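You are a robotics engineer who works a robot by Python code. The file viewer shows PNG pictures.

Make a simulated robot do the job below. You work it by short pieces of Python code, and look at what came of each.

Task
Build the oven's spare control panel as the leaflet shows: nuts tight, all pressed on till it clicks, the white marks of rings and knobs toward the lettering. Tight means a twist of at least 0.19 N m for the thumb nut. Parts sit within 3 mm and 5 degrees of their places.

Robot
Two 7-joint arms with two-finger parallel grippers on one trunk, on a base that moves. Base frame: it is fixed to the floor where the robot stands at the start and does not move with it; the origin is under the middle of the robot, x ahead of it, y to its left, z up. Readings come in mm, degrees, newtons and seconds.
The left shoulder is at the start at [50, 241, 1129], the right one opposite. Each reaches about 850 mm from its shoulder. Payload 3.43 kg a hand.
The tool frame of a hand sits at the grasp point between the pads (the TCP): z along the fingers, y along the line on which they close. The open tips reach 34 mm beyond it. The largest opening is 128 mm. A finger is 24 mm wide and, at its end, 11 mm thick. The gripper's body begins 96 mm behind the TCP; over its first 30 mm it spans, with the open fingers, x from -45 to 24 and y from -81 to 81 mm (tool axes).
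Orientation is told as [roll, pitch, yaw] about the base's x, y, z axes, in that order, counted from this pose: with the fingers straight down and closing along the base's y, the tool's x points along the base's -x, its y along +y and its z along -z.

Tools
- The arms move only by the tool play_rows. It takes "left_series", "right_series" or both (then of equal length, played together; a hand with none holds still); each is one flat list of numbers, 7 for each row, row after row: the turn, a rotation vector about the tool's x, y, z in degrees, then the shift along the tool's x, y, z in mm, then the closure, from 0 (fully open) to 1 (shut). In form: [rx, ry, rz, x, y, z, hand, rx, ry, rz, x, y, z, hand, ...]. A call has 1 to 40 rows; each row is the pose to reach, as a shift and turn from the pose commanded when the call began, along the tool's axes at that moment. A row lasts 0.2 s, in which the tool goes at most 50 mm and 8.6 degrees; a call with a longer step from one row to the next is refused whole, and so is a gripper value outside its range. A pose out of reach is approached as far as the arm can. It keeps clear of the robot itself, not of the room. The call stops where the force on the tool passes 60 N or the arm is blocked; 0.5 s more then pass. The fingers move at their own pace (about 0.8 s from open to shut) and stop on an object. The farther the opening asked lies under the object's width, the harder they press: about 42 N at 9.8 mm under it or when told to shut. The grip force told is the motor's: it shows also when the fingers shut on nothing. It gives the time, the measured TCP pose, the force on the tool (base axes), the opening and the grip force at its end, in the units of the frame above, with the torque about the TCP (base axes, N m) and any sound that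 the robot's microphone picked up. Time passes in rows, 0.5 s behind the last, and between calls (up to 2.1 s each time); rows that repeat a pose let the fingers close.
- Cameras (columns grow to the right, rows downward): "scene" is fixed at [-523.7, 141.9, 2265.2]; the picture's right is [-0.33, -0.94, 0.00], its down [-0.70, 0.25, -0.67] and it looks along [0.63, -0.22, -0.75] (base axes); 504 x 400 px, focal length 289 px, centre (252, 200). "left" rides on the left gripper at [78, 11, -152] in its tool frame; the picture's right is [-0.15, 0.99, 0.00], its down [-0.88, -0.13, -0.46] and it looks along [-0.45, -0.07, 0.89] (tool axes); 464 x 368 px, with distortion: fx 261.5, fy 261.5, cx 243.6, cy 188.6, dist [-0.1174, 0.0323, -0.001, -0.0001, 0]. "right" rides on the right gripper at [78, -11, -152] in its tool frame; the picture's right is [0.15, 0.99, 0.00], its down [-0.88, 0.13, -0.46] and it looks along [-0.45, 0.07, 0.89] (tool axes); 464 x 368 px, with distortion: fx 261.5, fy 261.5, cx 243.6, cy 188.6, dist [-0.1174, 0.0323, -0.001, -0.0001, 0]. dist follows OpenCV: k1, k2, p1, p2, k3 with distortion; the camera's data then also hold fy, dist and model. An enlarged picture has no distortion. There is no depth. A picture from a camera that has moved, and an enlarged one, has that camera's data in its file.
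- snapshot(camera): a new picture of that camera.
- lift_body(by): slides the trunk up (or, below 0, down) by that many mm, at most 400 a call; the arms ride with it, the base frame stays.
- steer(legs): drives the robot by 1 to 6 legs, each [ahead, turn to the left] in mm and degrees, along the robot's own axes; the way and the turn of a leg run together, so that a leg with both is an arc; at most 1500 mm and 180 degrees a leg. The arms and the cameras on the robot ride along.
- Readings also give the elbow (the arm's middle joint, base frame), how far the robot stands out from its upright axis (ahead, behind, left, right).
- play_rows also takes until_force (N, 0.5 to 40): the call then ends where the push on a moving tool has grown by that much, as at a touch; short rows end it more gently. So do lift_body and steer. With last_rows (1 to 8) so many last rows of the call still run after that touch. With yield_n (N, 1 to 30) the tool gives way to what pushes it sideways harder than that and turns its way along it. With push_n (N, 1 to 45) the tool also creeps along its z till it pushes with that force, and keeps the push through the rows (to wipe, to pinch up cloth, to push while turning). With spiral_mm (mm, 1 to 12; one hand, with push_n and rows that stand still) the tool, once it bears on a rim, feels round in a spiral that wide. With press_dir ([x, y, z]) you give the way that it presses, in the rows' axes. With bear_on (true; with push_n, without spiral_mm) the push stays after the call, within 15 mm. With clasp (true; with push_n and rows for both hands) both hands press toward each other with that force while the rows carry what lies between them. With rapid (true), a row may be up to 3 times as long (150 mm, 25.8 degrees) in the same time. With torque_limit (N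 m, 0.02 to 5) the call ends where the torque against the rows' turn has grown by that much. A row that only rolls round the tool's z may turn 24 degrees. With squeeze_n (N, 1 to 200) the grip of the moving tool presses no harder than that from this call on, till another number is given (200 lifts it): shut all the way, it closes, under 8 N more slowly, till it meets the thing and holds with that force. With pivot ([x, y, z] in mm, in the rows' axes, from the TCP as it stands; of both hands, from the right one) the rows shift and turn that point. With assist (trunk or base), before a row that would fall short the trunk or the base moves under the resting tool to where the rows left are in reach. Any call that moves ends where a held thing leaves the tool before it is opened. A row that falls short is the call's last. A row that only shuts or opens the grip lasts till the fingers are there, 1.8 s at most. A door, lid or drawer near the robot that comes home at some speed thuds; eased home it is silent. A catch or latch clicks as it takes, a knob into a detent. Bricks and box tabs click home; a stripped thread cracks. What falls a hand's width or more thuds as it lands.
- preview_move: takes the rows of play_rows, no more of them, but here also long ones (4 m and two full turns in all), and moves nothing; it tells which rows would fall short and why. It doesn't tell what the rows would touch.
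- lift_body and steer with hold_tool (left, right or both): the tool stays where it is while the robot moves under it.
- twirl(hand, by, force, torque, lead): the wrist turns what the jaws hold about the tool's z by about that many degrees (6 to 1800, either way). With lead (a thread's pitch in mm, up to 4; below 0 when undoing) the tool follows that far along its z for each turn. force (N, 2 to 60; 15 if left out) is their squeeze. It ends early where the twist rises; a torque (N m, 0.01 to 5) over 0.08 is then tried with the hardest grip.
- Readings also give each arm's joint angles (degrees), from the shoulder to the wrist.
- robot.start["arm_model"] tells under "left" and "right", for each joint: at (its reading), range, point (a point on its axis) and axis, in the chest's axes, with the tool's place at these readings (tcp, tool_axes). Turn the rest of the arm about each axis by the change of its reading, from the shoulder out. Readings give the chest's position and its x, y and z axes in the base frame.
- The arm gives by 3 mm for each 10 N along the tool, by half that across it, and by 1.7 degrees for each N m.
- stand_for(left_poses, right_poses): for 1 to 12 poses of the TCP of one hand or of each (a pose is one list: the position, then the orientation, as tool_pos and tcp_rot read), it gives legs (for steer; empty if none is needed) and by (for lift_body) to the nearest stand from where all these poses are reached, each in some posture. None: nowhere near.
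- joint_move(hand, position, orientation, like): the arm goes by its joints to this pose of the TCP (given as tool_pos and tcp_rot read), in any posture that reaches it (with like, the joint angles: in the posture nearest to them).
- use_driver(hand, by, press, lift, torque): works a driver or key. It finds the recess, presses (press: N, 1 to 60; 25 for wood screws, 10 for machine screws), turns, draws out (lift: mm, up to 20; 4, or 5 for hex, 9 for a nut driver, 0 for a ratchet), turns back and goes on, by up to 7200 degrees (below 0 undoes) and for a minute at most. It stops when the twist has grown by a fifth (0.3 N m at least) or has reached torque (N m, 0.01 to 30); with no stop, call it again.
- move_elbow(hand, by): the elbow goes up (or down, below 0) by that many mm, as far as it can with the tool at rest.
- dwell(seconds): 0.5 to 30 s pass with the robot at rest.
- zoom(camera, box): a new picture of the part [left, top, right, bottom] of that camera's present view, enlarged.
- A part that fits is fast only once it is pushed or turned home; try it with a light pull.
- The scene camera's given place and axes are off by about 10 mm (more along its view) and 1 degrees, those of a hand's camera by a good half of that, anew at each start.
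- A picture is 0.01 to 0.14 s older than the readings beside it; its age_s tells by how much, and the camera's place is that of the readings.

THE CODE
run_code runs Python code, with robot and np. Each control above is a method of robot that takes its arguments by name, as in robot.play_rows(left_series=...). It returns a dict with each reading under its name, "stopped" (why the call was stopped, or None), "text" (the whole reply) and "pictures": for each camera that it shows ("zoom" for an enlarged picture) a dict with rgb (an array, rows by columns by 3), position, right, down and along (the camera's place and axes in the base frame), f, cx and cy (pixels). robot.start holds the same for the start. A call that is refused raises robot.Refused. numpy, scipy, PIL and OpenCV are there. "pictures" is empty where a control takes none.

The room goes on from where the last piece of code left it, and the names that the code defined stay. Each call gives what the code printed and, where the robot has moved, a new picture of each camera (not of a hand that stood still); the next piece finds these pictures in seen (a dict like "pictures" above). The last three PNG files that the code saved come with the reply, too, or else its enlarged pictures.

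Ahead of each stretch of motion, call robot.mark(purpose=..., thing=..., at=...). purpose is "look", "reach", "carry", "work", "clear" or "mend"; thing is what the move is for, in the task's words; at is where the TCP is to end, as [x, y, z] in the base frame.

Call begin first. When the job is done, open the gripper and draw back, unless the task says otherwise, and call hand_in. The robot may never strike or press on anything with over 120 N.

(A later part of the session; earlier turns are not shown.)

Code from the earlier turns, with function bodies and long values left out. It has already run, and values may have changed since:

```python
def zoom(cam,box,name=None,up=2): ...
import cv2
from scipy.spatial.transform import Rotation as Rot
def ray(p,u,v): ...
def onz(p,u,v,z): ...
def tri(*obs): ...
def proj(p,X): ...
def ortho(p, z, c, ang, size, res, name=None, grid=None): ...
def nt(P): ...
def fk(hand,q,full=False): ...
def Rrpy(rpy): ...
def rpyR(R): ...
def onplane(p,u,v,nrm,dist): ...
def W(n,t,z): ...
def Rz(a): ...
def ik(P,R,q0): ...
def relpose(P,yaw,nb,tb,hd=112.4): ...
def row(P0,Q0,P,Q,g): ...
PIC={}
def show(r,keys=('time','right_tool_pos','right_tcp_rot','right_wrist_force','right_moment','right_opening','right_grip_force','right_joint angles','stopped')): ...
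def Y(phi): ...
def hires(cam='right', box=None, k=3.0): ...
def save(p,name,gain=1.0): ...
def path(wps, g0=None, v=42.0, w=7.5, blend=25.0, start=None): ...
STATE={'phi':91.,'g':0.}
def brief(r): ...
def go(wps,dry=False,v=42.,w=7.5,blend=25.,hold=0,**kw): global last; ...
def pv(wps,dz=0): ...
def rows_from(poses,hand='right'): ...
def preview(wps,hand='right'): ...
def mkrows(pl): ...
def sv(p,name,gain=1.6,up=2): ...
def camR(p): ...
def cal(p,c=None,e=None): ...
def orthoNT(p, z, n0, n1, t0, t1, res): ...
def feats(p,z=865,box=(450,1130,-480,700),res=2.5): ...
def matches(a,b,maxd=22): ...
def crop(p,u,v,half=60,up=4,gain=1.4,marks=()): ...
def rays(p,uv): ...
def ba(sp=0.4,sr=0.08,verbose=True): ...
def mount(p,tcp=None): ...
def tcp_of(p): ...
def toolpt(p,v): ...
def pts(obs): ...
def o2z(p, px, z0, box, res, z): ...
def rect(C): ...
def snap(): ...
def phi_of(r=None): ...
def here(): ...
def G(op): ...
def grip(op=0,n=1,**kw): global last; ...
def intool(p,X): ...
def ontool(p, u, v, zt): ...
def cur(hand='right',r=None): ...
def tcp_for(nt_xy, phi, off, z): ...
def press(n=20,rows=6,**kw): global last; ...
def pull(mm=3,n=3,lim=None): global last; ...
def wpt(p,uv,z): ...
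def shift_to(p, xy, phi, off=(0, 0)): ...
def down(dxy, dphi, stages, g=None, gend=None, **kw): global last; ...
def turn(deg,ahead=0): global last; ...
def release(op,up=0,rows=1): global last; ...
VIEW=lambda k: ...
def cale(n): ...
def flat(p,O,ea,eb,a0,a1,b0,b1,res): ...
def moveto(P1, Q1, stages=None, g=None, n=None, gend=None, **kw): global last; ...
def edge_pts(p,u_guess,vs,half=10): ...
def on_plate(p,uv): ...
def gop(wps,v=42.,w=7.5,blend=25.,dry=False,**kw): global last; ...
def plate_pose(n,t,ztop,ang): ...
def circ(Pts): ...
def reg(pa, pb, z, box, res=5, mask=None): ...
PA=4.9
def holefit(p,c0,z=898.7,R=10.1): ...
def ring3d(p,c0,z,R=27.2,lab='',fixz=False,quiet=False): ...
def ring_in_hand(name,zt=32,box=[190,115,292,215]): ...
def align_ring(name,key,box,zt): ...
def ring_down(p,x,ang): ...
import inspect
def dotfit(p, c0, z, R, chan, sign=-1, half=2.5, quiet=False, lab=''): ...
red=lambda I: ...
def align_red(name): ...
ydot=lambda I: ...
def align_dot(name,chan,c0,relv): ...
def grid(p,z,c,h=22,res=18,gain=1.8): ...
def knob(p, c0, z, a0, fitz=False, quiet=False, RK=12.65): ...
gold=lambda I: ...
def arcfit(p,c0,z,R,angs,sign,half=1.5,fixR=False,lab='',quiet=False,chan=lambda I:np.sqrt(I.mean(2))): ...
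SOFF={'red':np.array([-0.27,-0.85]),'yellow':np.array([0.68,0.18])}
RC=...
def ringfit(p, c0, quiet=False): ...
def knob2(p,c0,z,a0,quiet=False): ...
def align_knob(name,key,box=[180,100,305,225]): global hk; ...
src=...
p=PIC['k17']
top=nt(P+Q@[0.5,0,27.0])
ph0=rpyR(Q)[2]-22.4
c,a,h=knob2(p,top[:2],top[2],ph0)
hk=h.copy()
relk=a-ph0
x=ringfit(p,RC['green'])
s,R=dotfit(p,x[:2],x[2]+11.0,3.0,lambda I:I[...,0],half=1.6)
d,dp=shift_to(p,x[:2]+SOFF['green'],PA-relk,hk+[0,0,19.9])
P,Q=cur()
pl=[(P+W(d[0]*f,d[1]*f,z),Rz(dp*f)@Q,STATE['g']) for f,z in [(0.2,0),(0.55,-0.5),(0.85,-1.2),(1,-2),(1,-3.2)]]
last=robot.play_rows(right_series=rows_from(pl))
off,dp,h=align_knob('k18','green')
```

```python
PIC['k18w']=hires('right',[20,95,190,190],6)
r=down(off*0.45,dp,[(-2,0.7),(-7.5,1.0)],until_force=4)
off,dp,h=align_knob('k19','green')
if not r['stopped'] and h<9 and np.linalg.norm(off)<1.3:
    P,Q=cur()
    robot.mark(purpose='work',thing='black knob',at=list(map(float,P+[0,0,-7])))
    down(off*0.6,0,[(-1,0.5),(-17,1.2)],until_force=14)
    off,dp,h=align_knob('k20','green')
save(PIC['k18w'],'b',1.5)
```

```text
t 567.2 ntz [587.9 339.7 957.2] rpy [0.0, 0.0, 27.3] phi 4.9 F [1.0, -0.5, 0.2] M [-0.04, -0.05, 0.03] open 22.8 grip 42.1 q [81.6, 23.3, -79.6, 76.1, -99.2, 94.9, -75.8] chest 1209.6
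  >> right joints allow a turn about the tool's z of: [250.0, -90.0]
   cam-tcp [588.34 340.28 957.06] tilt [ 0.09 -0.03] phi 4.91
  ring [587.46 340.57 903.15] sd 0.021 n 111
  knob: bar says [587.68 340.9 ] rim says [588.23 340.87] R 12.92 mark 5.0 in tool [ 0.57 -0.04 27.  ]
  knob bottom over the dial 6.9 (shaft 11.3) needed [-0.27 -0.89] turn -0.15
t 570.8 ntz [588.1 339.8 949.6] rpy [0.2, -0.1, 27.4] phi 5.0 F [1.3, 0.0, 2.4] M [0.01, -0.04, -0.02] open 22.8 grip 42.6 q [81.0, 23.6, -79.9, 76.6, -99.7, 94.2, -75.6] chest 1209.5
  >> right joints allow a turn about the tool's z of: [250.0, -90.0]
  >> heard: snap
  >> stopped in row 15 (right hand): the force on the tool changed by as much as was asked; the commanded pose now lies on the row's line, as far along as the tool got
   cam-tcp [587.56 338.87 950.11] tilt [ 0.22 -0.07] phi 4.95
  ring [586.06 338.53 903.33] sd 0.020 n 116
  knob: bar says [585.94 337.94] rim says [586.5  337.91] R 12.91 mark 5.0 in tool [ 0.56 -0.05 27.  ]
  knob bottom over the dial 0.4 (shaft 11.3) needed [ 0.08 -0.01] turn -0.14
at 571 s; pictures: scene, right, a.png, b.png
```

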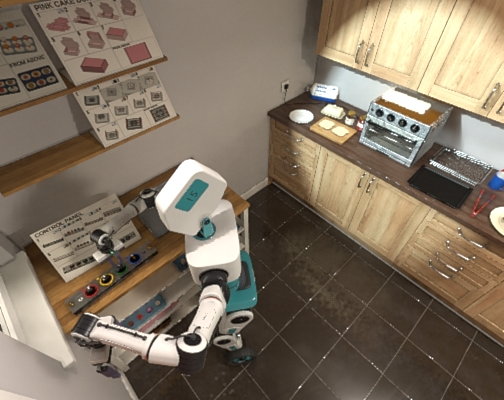

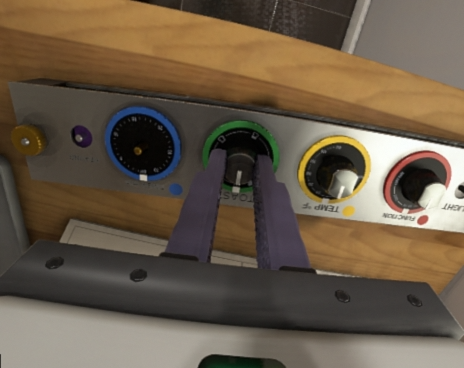

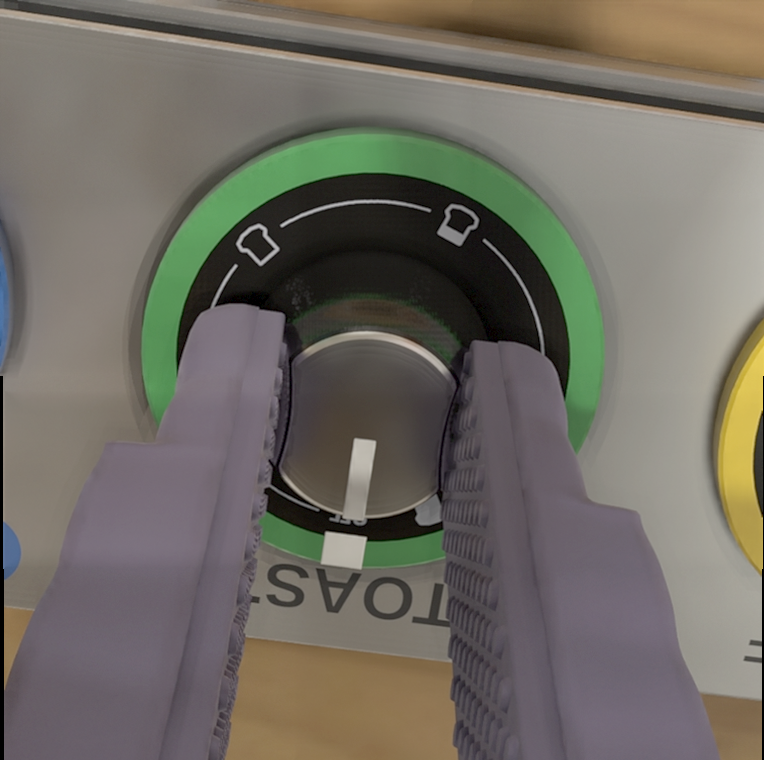

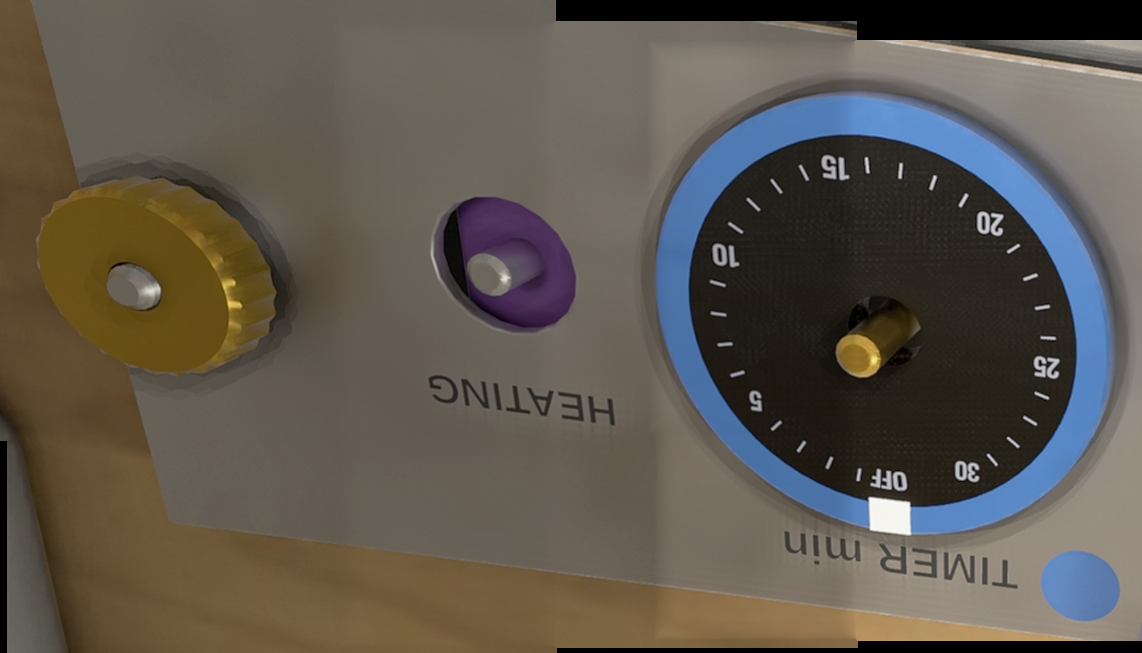

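```python
print([ (j['range']) for j in robot.start['arm_model']['right']['joints']] if 'joints' in robot.start['arm_model']['right'] else robot.start['arm_model']['right'])
def tiltQ(phi,ty): return Y(phi)@Rot.from_rotvec([0,np.radians(ty),0]).as_matrix()
def pv(poses):
    return robot.preview_move(right_series=rows_from([(P,Q,0.7) for P,Q in poses]))['text']
base=[(W(587,339,992),Y(5)),(W(640,130,995),Y(-50)),(W(800,-120,990),Y(-110))]
for ty in (0,-3,-5,-7,-9):
    Q=tiltQ(-155,ty); K=W(997,-376.5,883.5)
    print(ty,np.round(nt(Q[:,2]),2),pv(base+[(K-Q@[0,0,70],Q),(K-Q@[0,0,48],Q),(K-Q@[0,0,27],Q)])[:330])
print('lens',pv(base+[(W(700,-300,980),Y(-160)),(W(680,-381,940),Y(-180)),(W(680,-381,902),Y(-180))])[:330])
```

```text
{'at': [111.44, 12.19, -71.59, 90.18, -67.36, 111.4, -94.19], 'range': [[-66.0, 170.0], [-23.0, 147.0], [-147.0, 147.0], [2.0, 144.0], [-164.0, 164.0], [-115.0, 115.0], [-172.0, 172.0]], 'point': [[50.0, -176.7, 0.0], [50.0, -241.1, 0.0], [134.6, -260.8, 33.2], [333.5, -288.1, 118.1], [358.2, -203.1, 160.4], [372.1, -13.8, 235.1], [372.1, -13.7, 180.1]], 'axis': [[0.0, -1.0, 0.0], [0.3655, 0.0, -0.9308], [0.9098, -0.2111, 0.3573], [-0.4089, -0.3087, 0.8588], [0.0682, 0.9281, 0.366], [-0.9973, 0.0734, -0.0002], [0.0003, 0.0012, -1.0]], 'slides': [False, False, False, False, False, False, False], 'tcp': [372.2, -13.5, -0.9], 'tool_axes': [[-1.0, 0.0002, -0.0002], [0.0002, 1.0, 0.0012], [0.0003, 0.0012, -1.0]]}
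0 [ 0.  0. -1.] right hand would fall short: row 4, 5, 6 (row 4: the arm is stretched; short by 11.0 mm and 1.0 degrees; no clear posture reaches the last pose from here; it does with the tool turned by [1.0, -15.0, 0.0] degrees about the base axes; with assist the robot looks for a place from which the rows are in reach)
-3 [-0.1 -0.  -1. ] right hand would fall short: row 4, 5, 6 (row 4: the arm is stretched; short by 23.0 mm and 3.0 degrees; no clear posture reaches the last pose from here; it does with the tool turned by [22.0, -20.0, 0.0] degrees about the base axes; with assist the robot looks for a place from which the rows are in reach)
-5 [-0.1 -0.  -1. ] right hand would fall short: row 4, 5, 6 (row 4: the arm is stretched; short by 30.0 mm and 4.0 degrees; no clear posture reaches the last pose from here; it does with the tool turned by [22.0, -20.0, 0.0] degrees about the base axes; with assist the robot looks for a place from which the rows are in reach)
-7 [-0.1 -0.1 -1. ] right hand would fall short: row 4, 5, 6 (row 4: the arm is stretched; short by 39.0 mm and 5.0 degrees; no clear posture reaches the last pose from here; it does with the tool turned by [1.0, -30.0, 3.0] degrees about the base axes; with assist the robot looks for a place from which the rows are in reach)
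-9 [-0.1 -0.1 -1. ] right hand would fall short: row 4, 5, 6 (row 4: the arm is stretched; short by 45.0 mm and 6.0 degrees; no clear posture reaches the last pose from here; it does with the tool turned by [1.0, -30.0, 3.0] degrees about the base axes; with assist the robot looks for a place from which the rows are in reach)
lens right hand would fall short: row 4, 5, 6 (row 4: joint 2 at its end (1 is at the shoulder); short by 9.0 mm and 2.0 degrees; another posture of the arm reaches the last pose; with assist the robot looks for a place from which the rows are in reach)
at 571 s; pictures: scene
```

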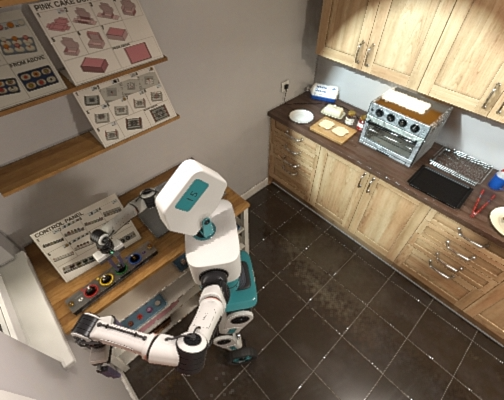

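```python
for ty in (3,4,5,6):
    Q=tiltQ(-155,ty); K=W(997,-376.5,883.5)
    print(ty,np.round(nt(Q[:,2]*100)),pv(base+[(K-Q@[0,0,80],Q),(K-Q@[0,0,48],Q),(K-Q@[0,0,27],Q)])[:200])
print('left',nt(last['left_tool_pos']),nt(last['left_elbow']),last['left_tcp_rot'])
L=W(673.6,-380.9,877); found=[]
for n,p in PIC.items():
    try:
        q=cal(p); uv=proj(q,L[None])[0]; H,Wd=p['rgb'].shape[:2]
        if p.get('cam','right')=='right' and 20<uv[0]<Wd-20 and 20<uv[1]<H-20 and (L-q['position'])@q['along']>0:
            found.append((n,round(p['f']/np.linalg.norm(L-q['position']),2),nt(q['position']).round()))
    except Exception as e: pass
for f in found: print(f)
```

```text
3 [   5.    2. -100.] every row is in reach
4 [   6.    3. -100.] every row is in reach
5 [   8.    4. -100.] every row is in reach
6 [  9.   4. -99.] every row is in reach
left [  94.5  487.3 1184.2] [-145.4  309.  1395.8] [0.0, -0.1, 79.9]
('s_rc', np.float64(0.49), array([ 262., -131., 1281.]))
('t1', np.float64(1.4), array([ 775.,   65., 1203.]))
('b0', np.float64(2.26), array([ 729., -187., 1160.]))
('b0h', np.float64(3.76), array([ 729., -187., 1160.]))
('b1', np.float64(4.36), array([ 673., -307., 1105.]))
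('w1', np.float64(3.61), array([ 738., -210., 1102.]))
at 571 s; pictures: scene
```

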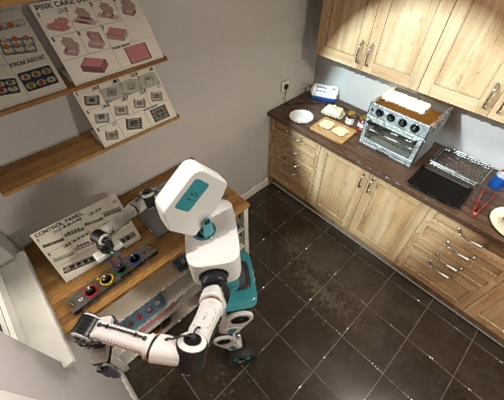

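```python
P,Q=cur(); c=nt(P)
robot.mark(purpose='clear',thing='black knob',at=list(map(float,P+[0,0,1])))
release(38,up=1.0)
TY=4.5; Qk=tiltQ(-155,TY); K=W(997,-376.5,883.5)
robot.mark(purpose='reach',thing='black knob',at=list(map(float,K-Qk@[0,0,27])))
c=nt(cur()[0]); Pg=K-Qk@[0,0,27]
r=gop([(W(c[0],c[1],990),Y(5),G(38)),(W(640,110,995),Y(-55),G(38)),(Pg+W(-45,45,62),tiltQ(-148,TY),G(34)),(Pg+[0,0,42],Qk,G(34)),(Pg+[0,0,21],Qk,G(34))])
if r is not None:
    p=PIC['k21']=hires('right',[190,115,292,215],6); save(p,'a',1.7); c,a,h=knob2(p,(997,-376.5),883.5,-155)
    A,_=orthoNT(cal(p),876,955,1045,-420,-330,8); save(A,'b',1.8)
```

```text
t 571.6 ntz [588.  339.6 949.1] rpy [0.1, 0.0, 27.3] phi 4.9 F [0.5, -0.6, -0.3] M [0.01, 0.0, -0.03] open 38.5 grip 0.0 q [80.9, 23.6, -79.9, 76.6, -99.7, 94.2, -75.5] chest 1209.6
  >> right joints allow a turn about the tool's z of: [250.0, -90.0]
t 577.3 ntz [ 994.3 -376.1  933.2] rpy [0.2, 4.4, -132.9] phi -155.3 F [0.8, 0.2, -0.6] M [-0.01, 0.0, 0.0] open 34.7 grip 0.1 q [70.0, 90.8, -94.3, 20.7, -64.5, 78.4, -39.3] chest 1209.7
  >> right joints allow a turn about the tool's z of: [220.0, -130.0]
   cam-tcp [ 993.82 -376.43  933.23] tilt [0.27 4.37] phi -155.29
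  knob: bar says [ 999.13 -376.7 ] rim says [ 998.79 -376.9 ] R 12.76 mark -153.3 in tool [ 1.14  2.09 50.01]
at 577 s; pictures: scene, right, a.png, b.png
```

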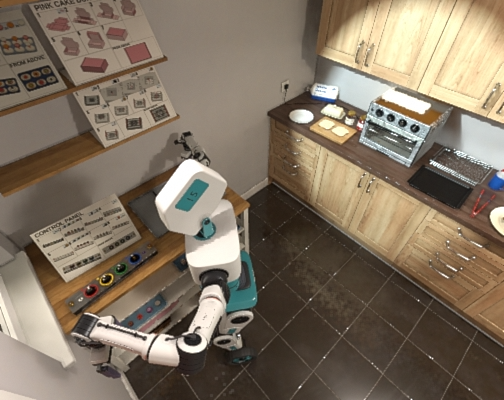

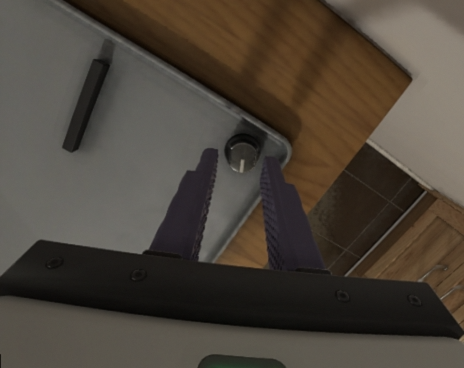

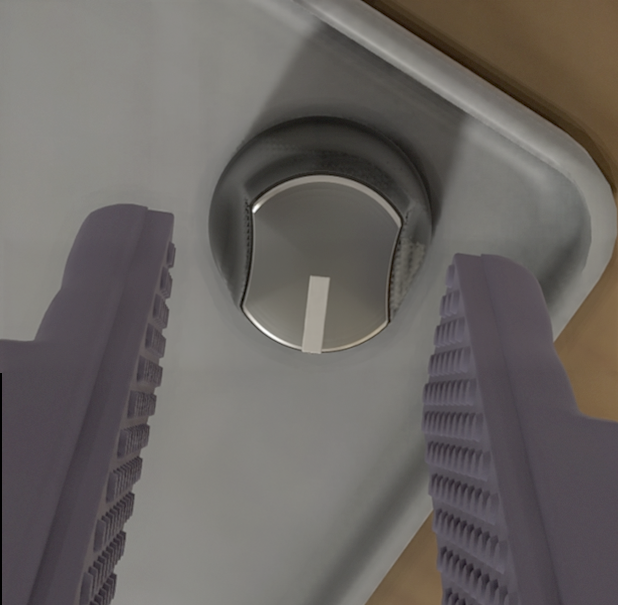

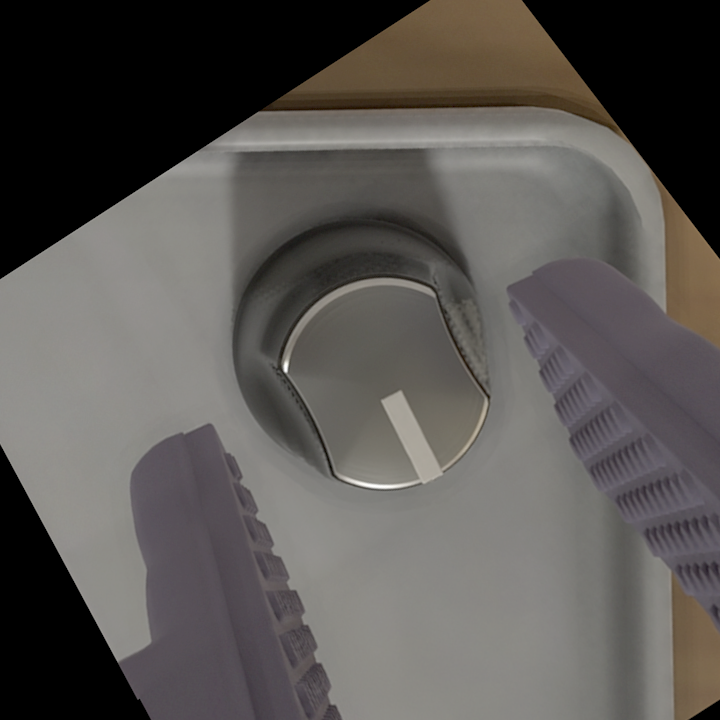

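```python
P,Q=tcp_of(p); xa=nt(-Q[:,1]); php=np.degrees(np.arctan2(xa[1],xa[0]))+90; print(php)
dp=(a-php+180)%360-180; Q2=Rz(dp)@Q; d=c-nt(P+Q2@[0,0,27])[:2]; print(d,dp)
down(d*0.85,dp,[(-14,6),(-22.3,3)],g=G(32),until_force=5)
p=PIC['k22']=hires('right',[190,115,292,215],6); save(p,'a',1.7); c,a,h=knob2(p,c,883.5,a)
```

```text
204.69156471332164
[ 3.6 -0.9] 2.050835310238483
t 579.1 ntz [ 994.5 -379.6  911.4] rpy [0.2, 4.6, -131.0] phi -153.4 F [-0.6, 0.5, -0.4] M [-0.01, -0.01, 0.02] open 32.5 grip 0.1 q [56.9, 83.5, -96.4, 7.6, -48.0, 78.6, -48.4] chest 1209.9
  >> right joints allow a turn about the tool's z of: [220.0, -120.0]
   cam-tcp [ 995.1  -379.05  911.83] tilt [0.22 4.55] phi -153.38
  knob: bar says [ 999.68 -376.96] rim says [ 999.38 -377.13] R 12.79 mark -153.4 in tool [ 1.61  0.3  28.98]
at 579 s; pictures: scene, right, a.png
```

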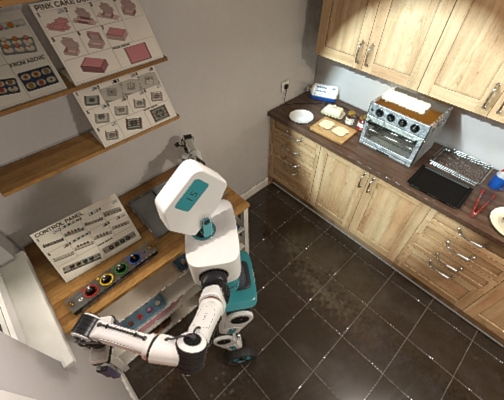

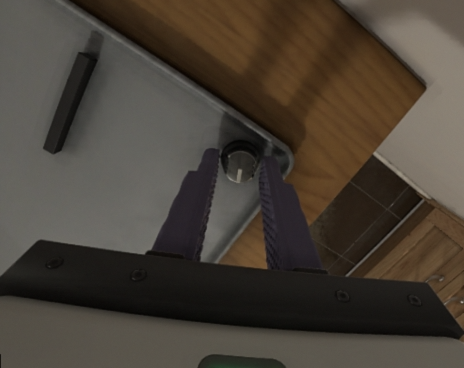

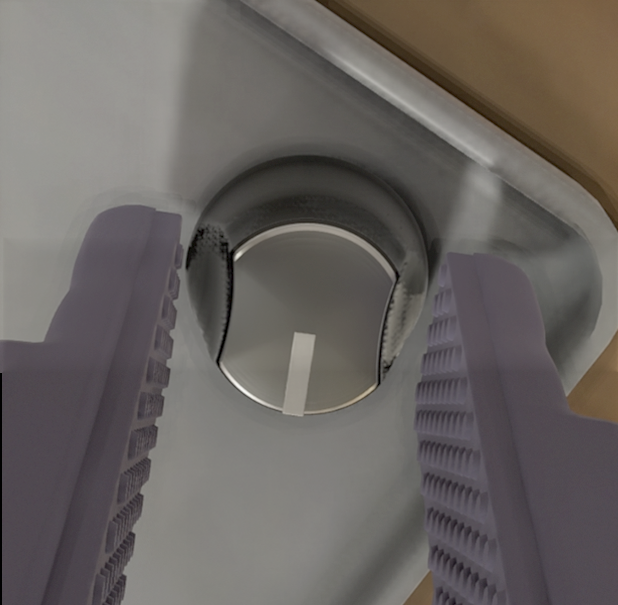

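```python
down((0,0),0,[(-2.3,0.8)],gend=G(8))
p=PIC['k23']=hires('right',[190,115,292,215],6); save(p,'a',1.7); c,a,h=knob2(p,c,883.5,a)
Pk,Qk=tcp_of(p); hk=h.copy(); ak=a; vk=Qk.T@np.array([0,0,-1.]); print(hk,vk,last['right_opening'])
```

```text
t 580.8 ntz [ 993.7 -378.6  908.4] rpy [0.2, 4.5, -130.3] phi -152.7 F [0.1, 0.1, 0.8] M [-0.01, 0.02, 0.01] open 24.4 grip 42.2 q [55.5, 84.7, -96.2, 10.5, -47.1, 77.0, -47.9] chest 1210.6
  >> right_mean force: [0.22, -0.17, 0.83]
  >> right joints allow a turn about the tool's z of: [220.0, -120.0]
   cam-tcp [ 994.81 -378.35  908.72] tilt [0.28 4.52] phi -152.75
  knob: bar says [ 999.96 -376.17] rim says [ 999.66 -376.33] R 12.82 mark -153.7 in tool [ 2.07 -0.   25.79]
[ 2.1 -0.  25.8] [-0.1 -0.   1. ] 24.4
at 581 s; pictures: scene, right, a.png
```

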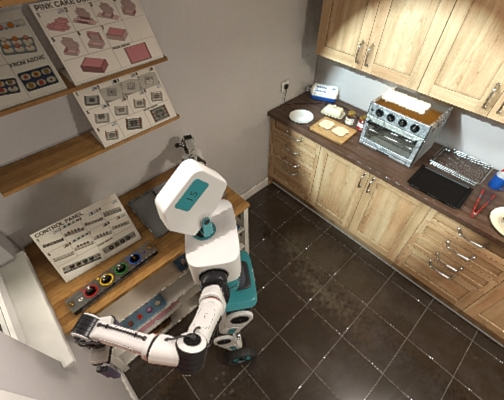

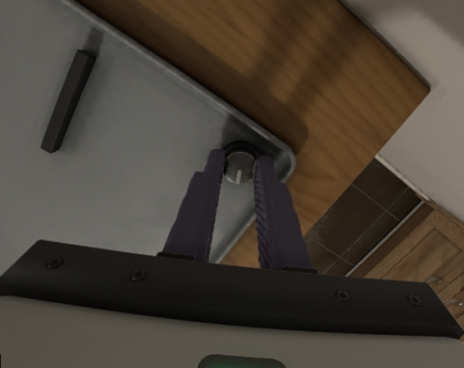

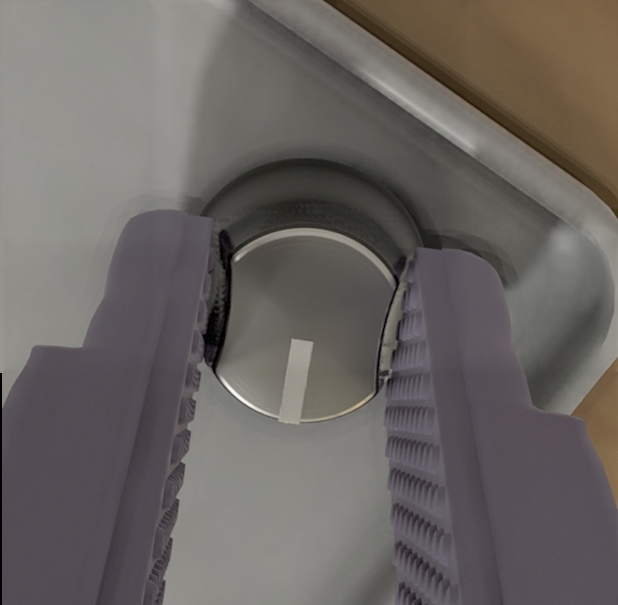

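```python
T=RC['blue']+SOFF['blue']; Qp=Rz(PA-ak)@Qk; g=STATE['g']
def at_top(z): return W(T[0],T[1],z)-Qp@hk
robot.mark(purpose='carry',thing='black knob',at=list(map(float,at_top(923.8))))
P,Q=cur()
r=gop([(P+W(-2,1,30),Qk,g),(P+W(-25,20,72),Qk,g),(W(690,0,998),Rz(0.62*(PA-ak))@Qk,g),(at_top(965),Qp,g),(at_top(941.5),Qp,g)])
if r is not None:
    p=PIC['k24']=hires('right',[180,100,305,225],6); save(p,'a',1.7); P,Q=tcp_of(p)
    x=ringfit(p,RC['blue']); top=nt(P+Q@hk); c,a,h=knob2(p,top[:2],top[2],PA)
    arcfit(p,c,top[2]-19.9,16.4,a+180+np.arange(-50,51,3),1,half=2.5,lab='skirt')
    save(np.hstack([grid(p,top[2]-19.9,c),grid(PIC['k23'],863.6,(999.66,-376.33))]),'b')
```

```text
t 586.4 ntz [601.3 262.7 969.1] rpy [0.7, 4.6, 27.8] phi 5.4 F [0.1, -0.2, -0.3] M [0.02, -0.05, 0.02] open 24.3 grip 42.2 q [77.7, 38.6, -74.0, 94.0, -94.8, 96.8, -73.9] chest 1210.3
  >> right joints allow a turn about the tool's z of: [250.0, -90.0]
   cam-tcp [601.39 262.68 969.4 ] tilt [0.77 4.58] phi 5.35
  ring [593.8  257.32 902.94] sd 0.019 n 108
  knob: bar says [596.79 262.65] rim says [597.3  262.58] R 12.80 mark 4.4 in tool [ 2.14 -0.07 25.79]
skirt centre [602.21 264.5 ] R 19.64 sd 0.130 n 23
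at 586 s; pictures: scene, right, a.png, b.png
```

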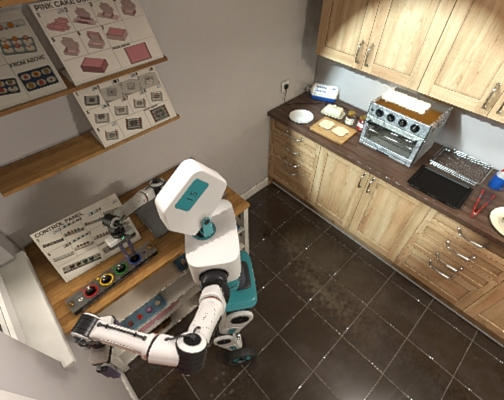

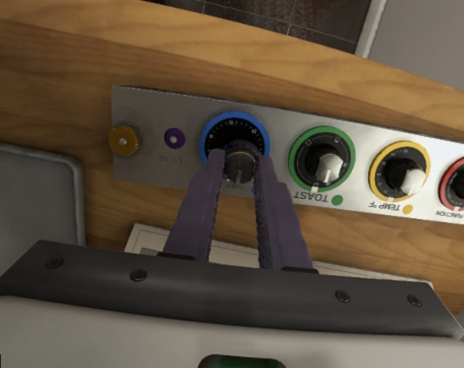

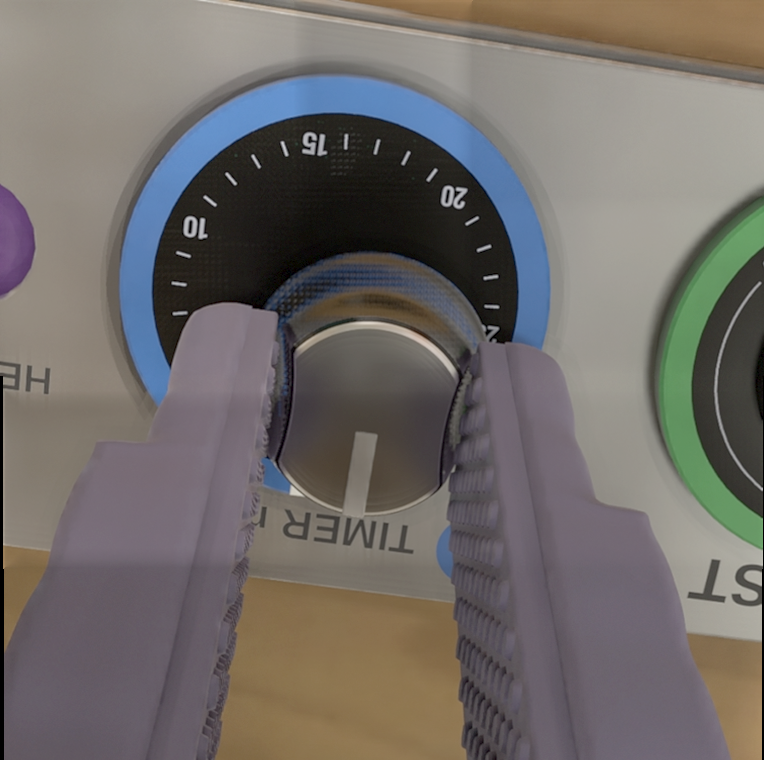

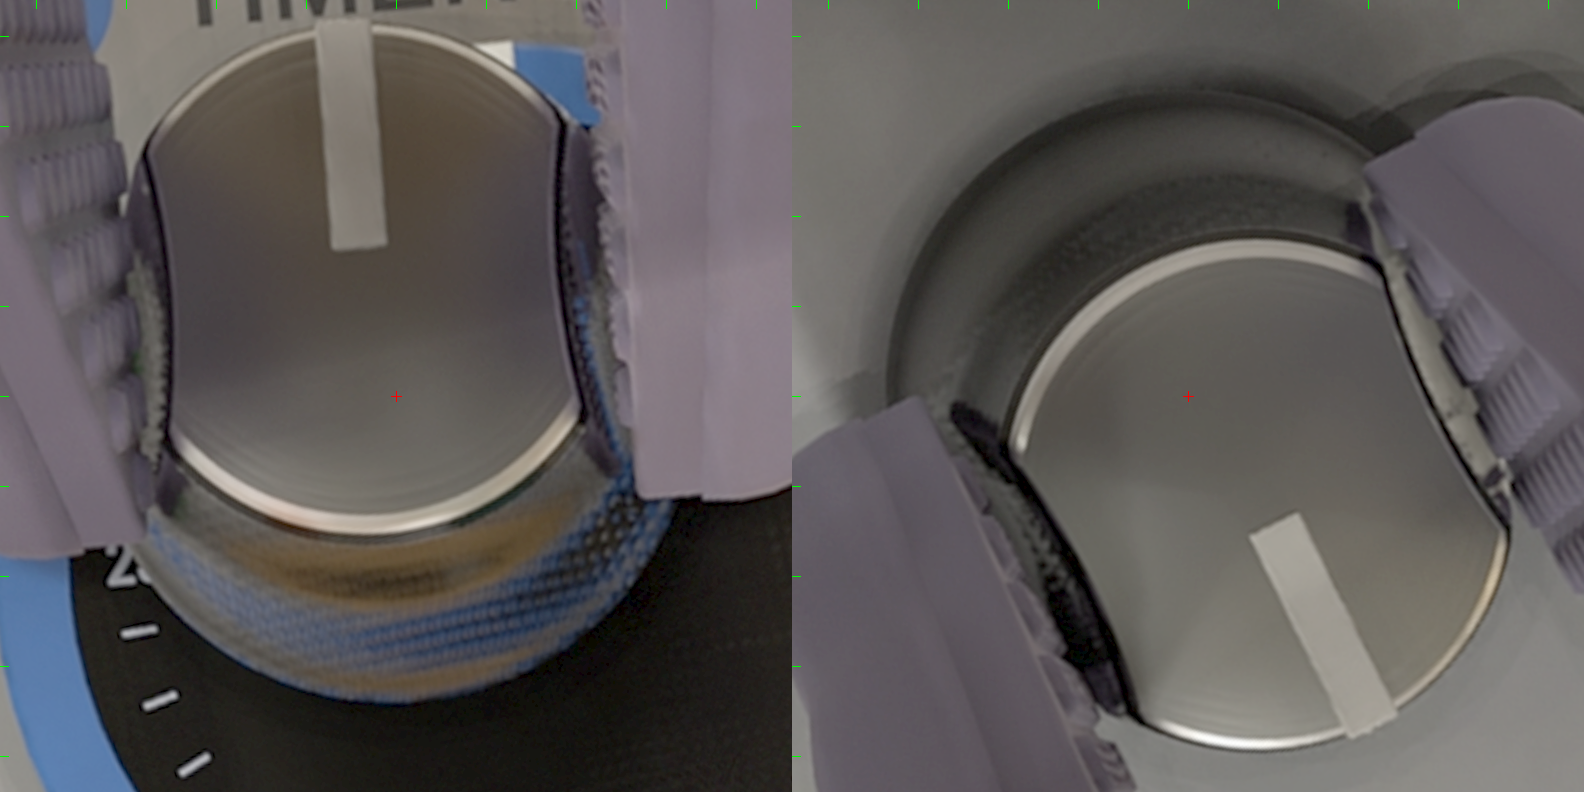

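```python
def align_knob_t(name,key,box=[180,100,305,225]):
    p=PIC[name]=hires('right',box,6); save(p,'a',1.7); P,Q=tcp_of(p)
    x=ringfit(p,RC[key]); top=nt(P+Q@hk); c,a,h=knob2(p,top[:2],top[2],PA)
    b=nt(P+Q@(hk+19.9*vk)); off=x[:2]+SOFF[key]-b[:2]; dp=PA-a
    with np.printoptions(precision=2): print('  knob bottom over the dial %.1f (shaft 11.3)'%(b[2]-x[2]),'needed',off,'turn %.2f'%dp,'axis',nt(Q@vk*100))
    return off,dp,b[2]-x[2]
b=nt(P+Q@(hk+19.9*vk)); off=x[:2]+SOFF['blue']-b[:2]; print(off,b[2]-x[2])
P,Q=cur(); Q1=Rz(0.3)@Qp
P1=P+W(off[0]*0.9,off[1]*0.9,-5)+(Q-Q1)@(hk+19.9*vk)
moveto(P1,Q1,[(0.4,3),(1,2)])
off,dp,h=align_knob_t('k25','blue')
```

```text
[-3.4 -5.4] 21.326430165607576
t 587.7 ntz [597.9 257.2 965.5] rpy [0.1, 4.7, 28.3] phi 5.9 F [0.1, 0.1, -0.1] M [-0.01, -0.01, -0.01] open 24.3 grip 42.2 q [77.3, 39.0, -74.3, 95.2, -94.7, 97.1, -73.6] chest 1210.3
  >> right joints allow a turn about the tool's z of: [250.0, -90.0]
   cam-tcp [597.36 257.39 965.54] tilt [0.05 4.66] phi 5.81
  ring [592.31 258.54 902.96] sd 0.020 n 105
  knob: bar says [592.12 257.18] rim says [592.68 257.17] R 12.85 mark 5.0 in tool [ 2.09 -0.04 25.79]
  knob bottom over the dial 17.2 (shaft 11.3) needed [-0.26  1.6 ] turn -0.07 axis [  -0.1    -0.62 -100.  ]
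at 588 s; pictures: scene, right, a.png
```

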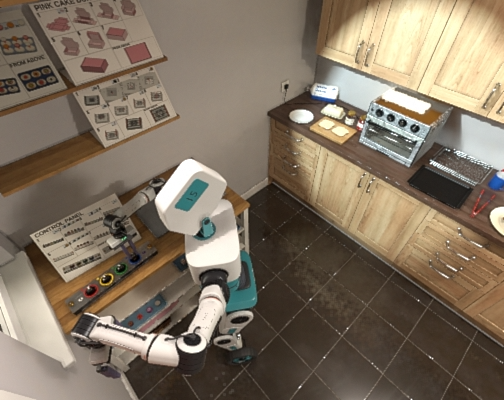

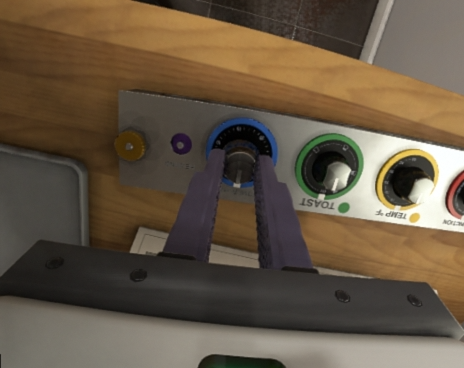

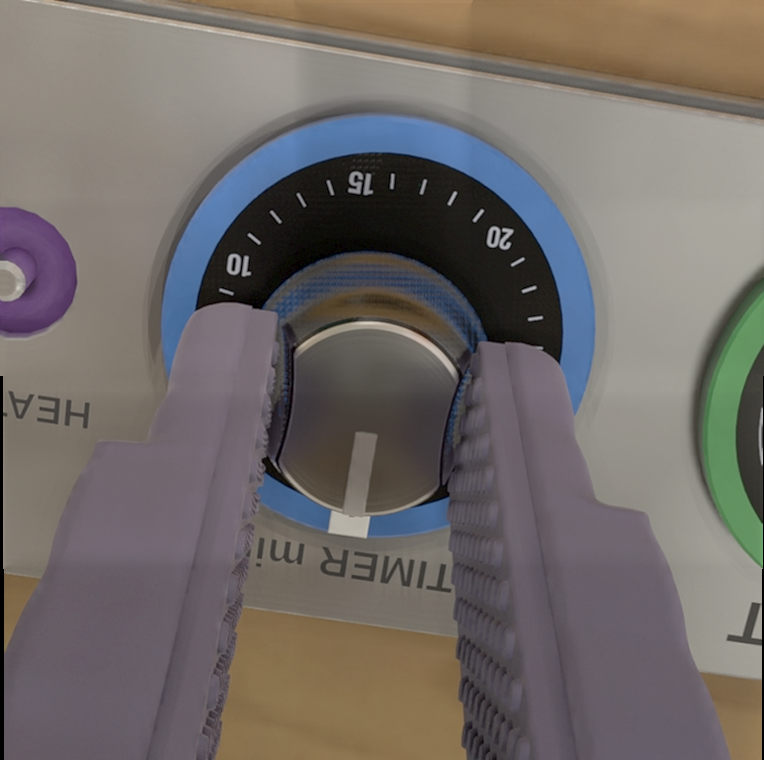

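```python
PIC['k25w']=hires('right',[105,105,230,200],6)
r=down(off*0.5,dp,[(-3,1),(-10,1.0)],until_force=4)
off,dp,h=align_knob_t('k26','blue')
if not r['stopped'] and h<9 and np.linalg.norm(off)<1.3:
    P,Q=cur()
    robot.mark(purpose='work',thing='black knob',at=list(map(float,P+[0,0,-7])))
    down(off*0.6,0,[(-1,0.5),(-17,1.2)],until_force=14)
    off,dp,h=align_knob_t('k27','blue')
save(PIC['k25w'],'b',1.5)
```

```text
t 590.0 ntz [598.1 257.  953.9] rpy [0.1, 4.7, 28.3] phi 5.9 F [-0.4, -0.8, -0.6] M [-0.01, 0.01, 0.02] open 24.3 grip 42.4 q [76.3, 39.0, -74.9, 95.0, -95.6, 95.9, -73.9] chest 1210.3
  >> right joints allow a turn about the tool's z of: [250.0, -90.0]
   cam-tcp [597.94 256.53 954.44] tilt [0.08 4.71] phi 5.87
  ring [593.04 256.65 903.56] sd 0.020 n 112
  knob: bar says [593.07 255.65] rim says [593.68 255.65] R 12.89 mark 5.0 in tool [ 2.05 -0.03 25.79]
  knob bottom over the dial 6.0 (shaft 11.3) needed [-0.46  1.23] turn -0.12 axis [  -0.27   -0.53 -100.  ]
at 590 s; pictures: scene, right, a.png, b.png
```

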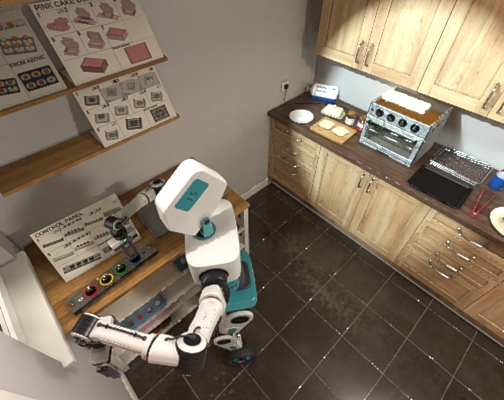

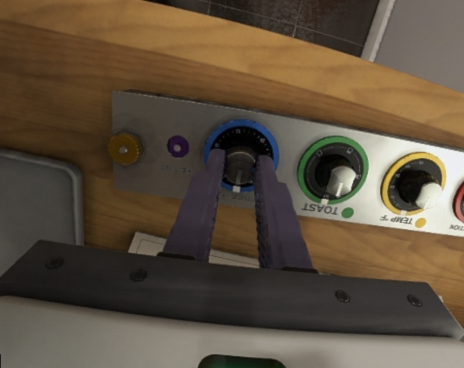

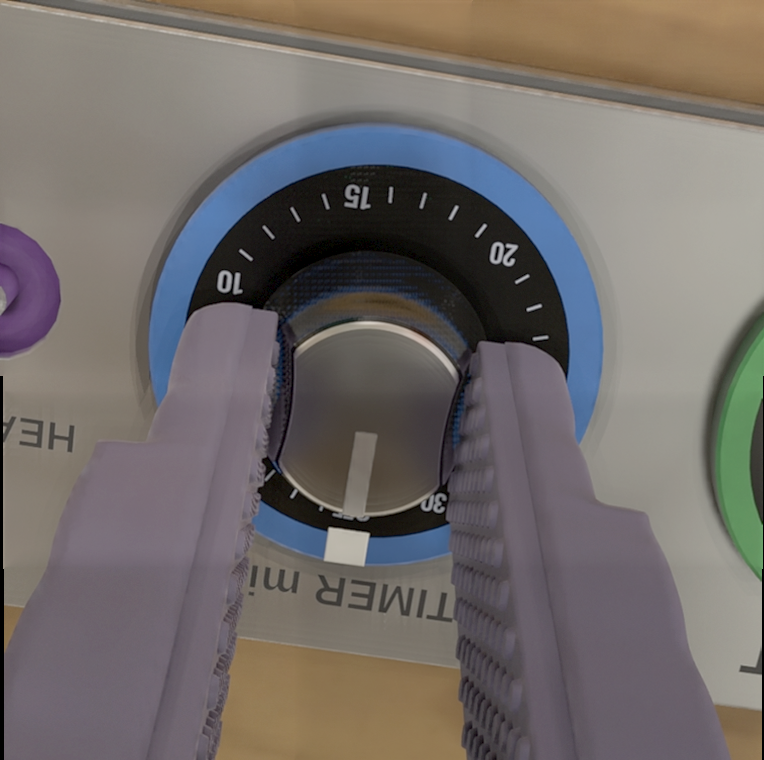

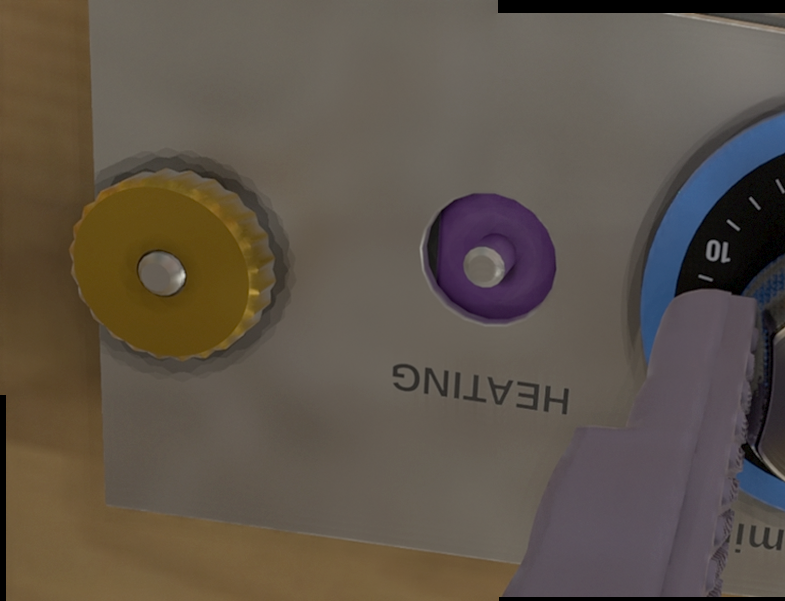

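```python
P,Q=cur()
robot.mark(purpose='work',thing='black knob',at=list(map(float,P+[0,0,-6])))
down(off*0.7,0,[(-1,0.5),(-16,1.2)],until_force=14)
off,dp,h=align_knob_t('k27','blue')
print(last['text'])
```

```text
t 593.5 ntz [598.4 258.5 949.3] rpy [0.2, 4.7, 28.3] phi 5.9 F [0.8, 0.5, 2.8] M [0.02, -0.02, -0.01] open 24.3 grip 42.0 q [75.7, 38.8, -75.1, 94.7, -96.2, 95.3, -74.0] chest 1210.2
  >> right joints allow a turn about the tool's z of: [250.0, -90.0]
  >> heard: snap
  >> stopped in row 15 (right hand): the force on the tool changed by as much as was asked; the commanded pose now lies on the row's line, as far along as the tool got
   cam-tcp [597.77 258.25 949.08] tilt [0.19 4.68] phi 5.87
  ring [592.73 257.7  902.91] sd 0.019 n 111
  knob: bar says [592.44 257.62] rim says [593.04 257.63] R 12.90 mark 5.0 in tool [ 2.07 -0.03 25.79]
  knob bottom over the dial 0.5 (shaft 11.3) needed [-0.17  0.25] turn -0.07 axis [  -0.19   -0.31 -100.  ]
time: 593.5
left_tool_pos: [-98.3, 486.7, 1184.2]
left_tcp_rot: [0.0, -0.1, 79.9]
left_wrist_force: [-1.2, 1.2, 0.3]
left_moment: [0.0, -0.01, -0.03]
left_opening: 127.9
left_grip_force: 0.1
left_joint angles: [-15.8, 127.7, 28.9, 98.6, 127.0, -92.3, 24.3]
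left_elbow: [-254.2, 230.3, 1393.7]
right_tool_pos: [454.7, 467.0, 949.3]
right_tcp_rot: [0.2, 4.7, 28.3]
right_wrist_force: [0.8, 0.5, 2.8]
right_moment: [0.02, -0.02, -0.01]
right_opening: 24.3
right_grip_force: 42.0
right_joint angles: [75.7, 38.8, -75.1, 94.7, -96.2, 95.3, -74.0]
right_elbow: [663.6, 244.5, 1154.7]
right joints allow a turn about the tool's z of: [250.0, -90.0]
trunk travel left (down, up): [-382.0, 19.0]
robot x, y, heading: [200.3, 27.5, 79.7]
stands out: [550.0, 280.0, 553.0, 489.0]
chest position: [198.2, 26.8, 1210.2]
chest axes: [[0.175, 0.9846, 0.0003], [-0.9846, 0.175, 0.0], [0.0, -0.0003, 1.0]]
heard: snap
stopped in row 15 (right hand): the force on the tool changed by as much as was asked; the commanded pose now lies on the row's line, as far along as the tool got
at 593 s; pictures: scene, right, a.png
```

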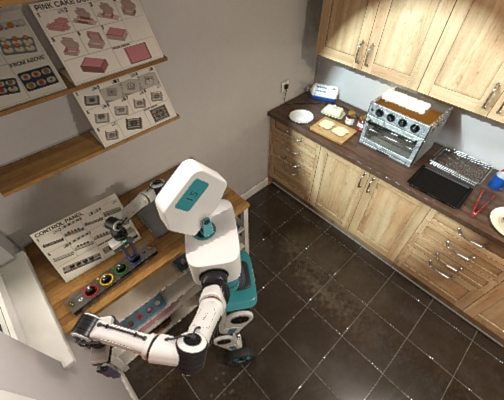

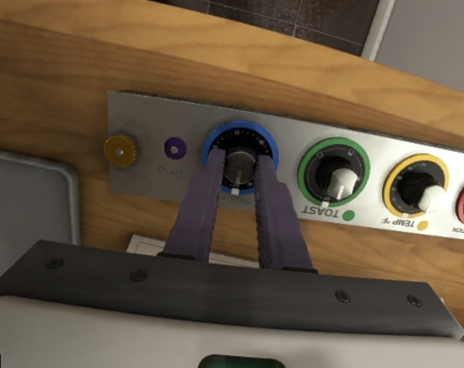

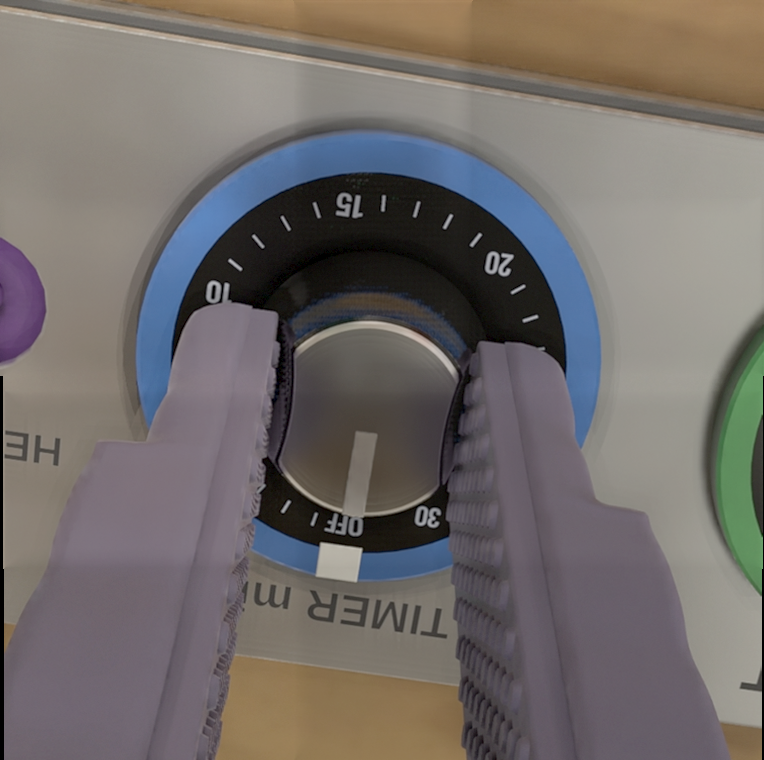

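```python
I=np.hstack([orthoNT(cal(PIC[n]),876,640,720,-425,-345,7)[0] for n in ('b1','w1','b0h')]); save(I,'a',1.8)
p=hires('scene',[55,215,150,290],6); save(cv2.resize(p['rgb'],None,fx=2,fy=2,interpolation=cv2.INTER_CUBIC),'b',1.1)
import os; print([f for f in os.listdir('.') if f.endswith('.png')])
```

```text
['a.png', 'c.png', 'b.png']
at 593 s; pictures: a.png, b.png
```

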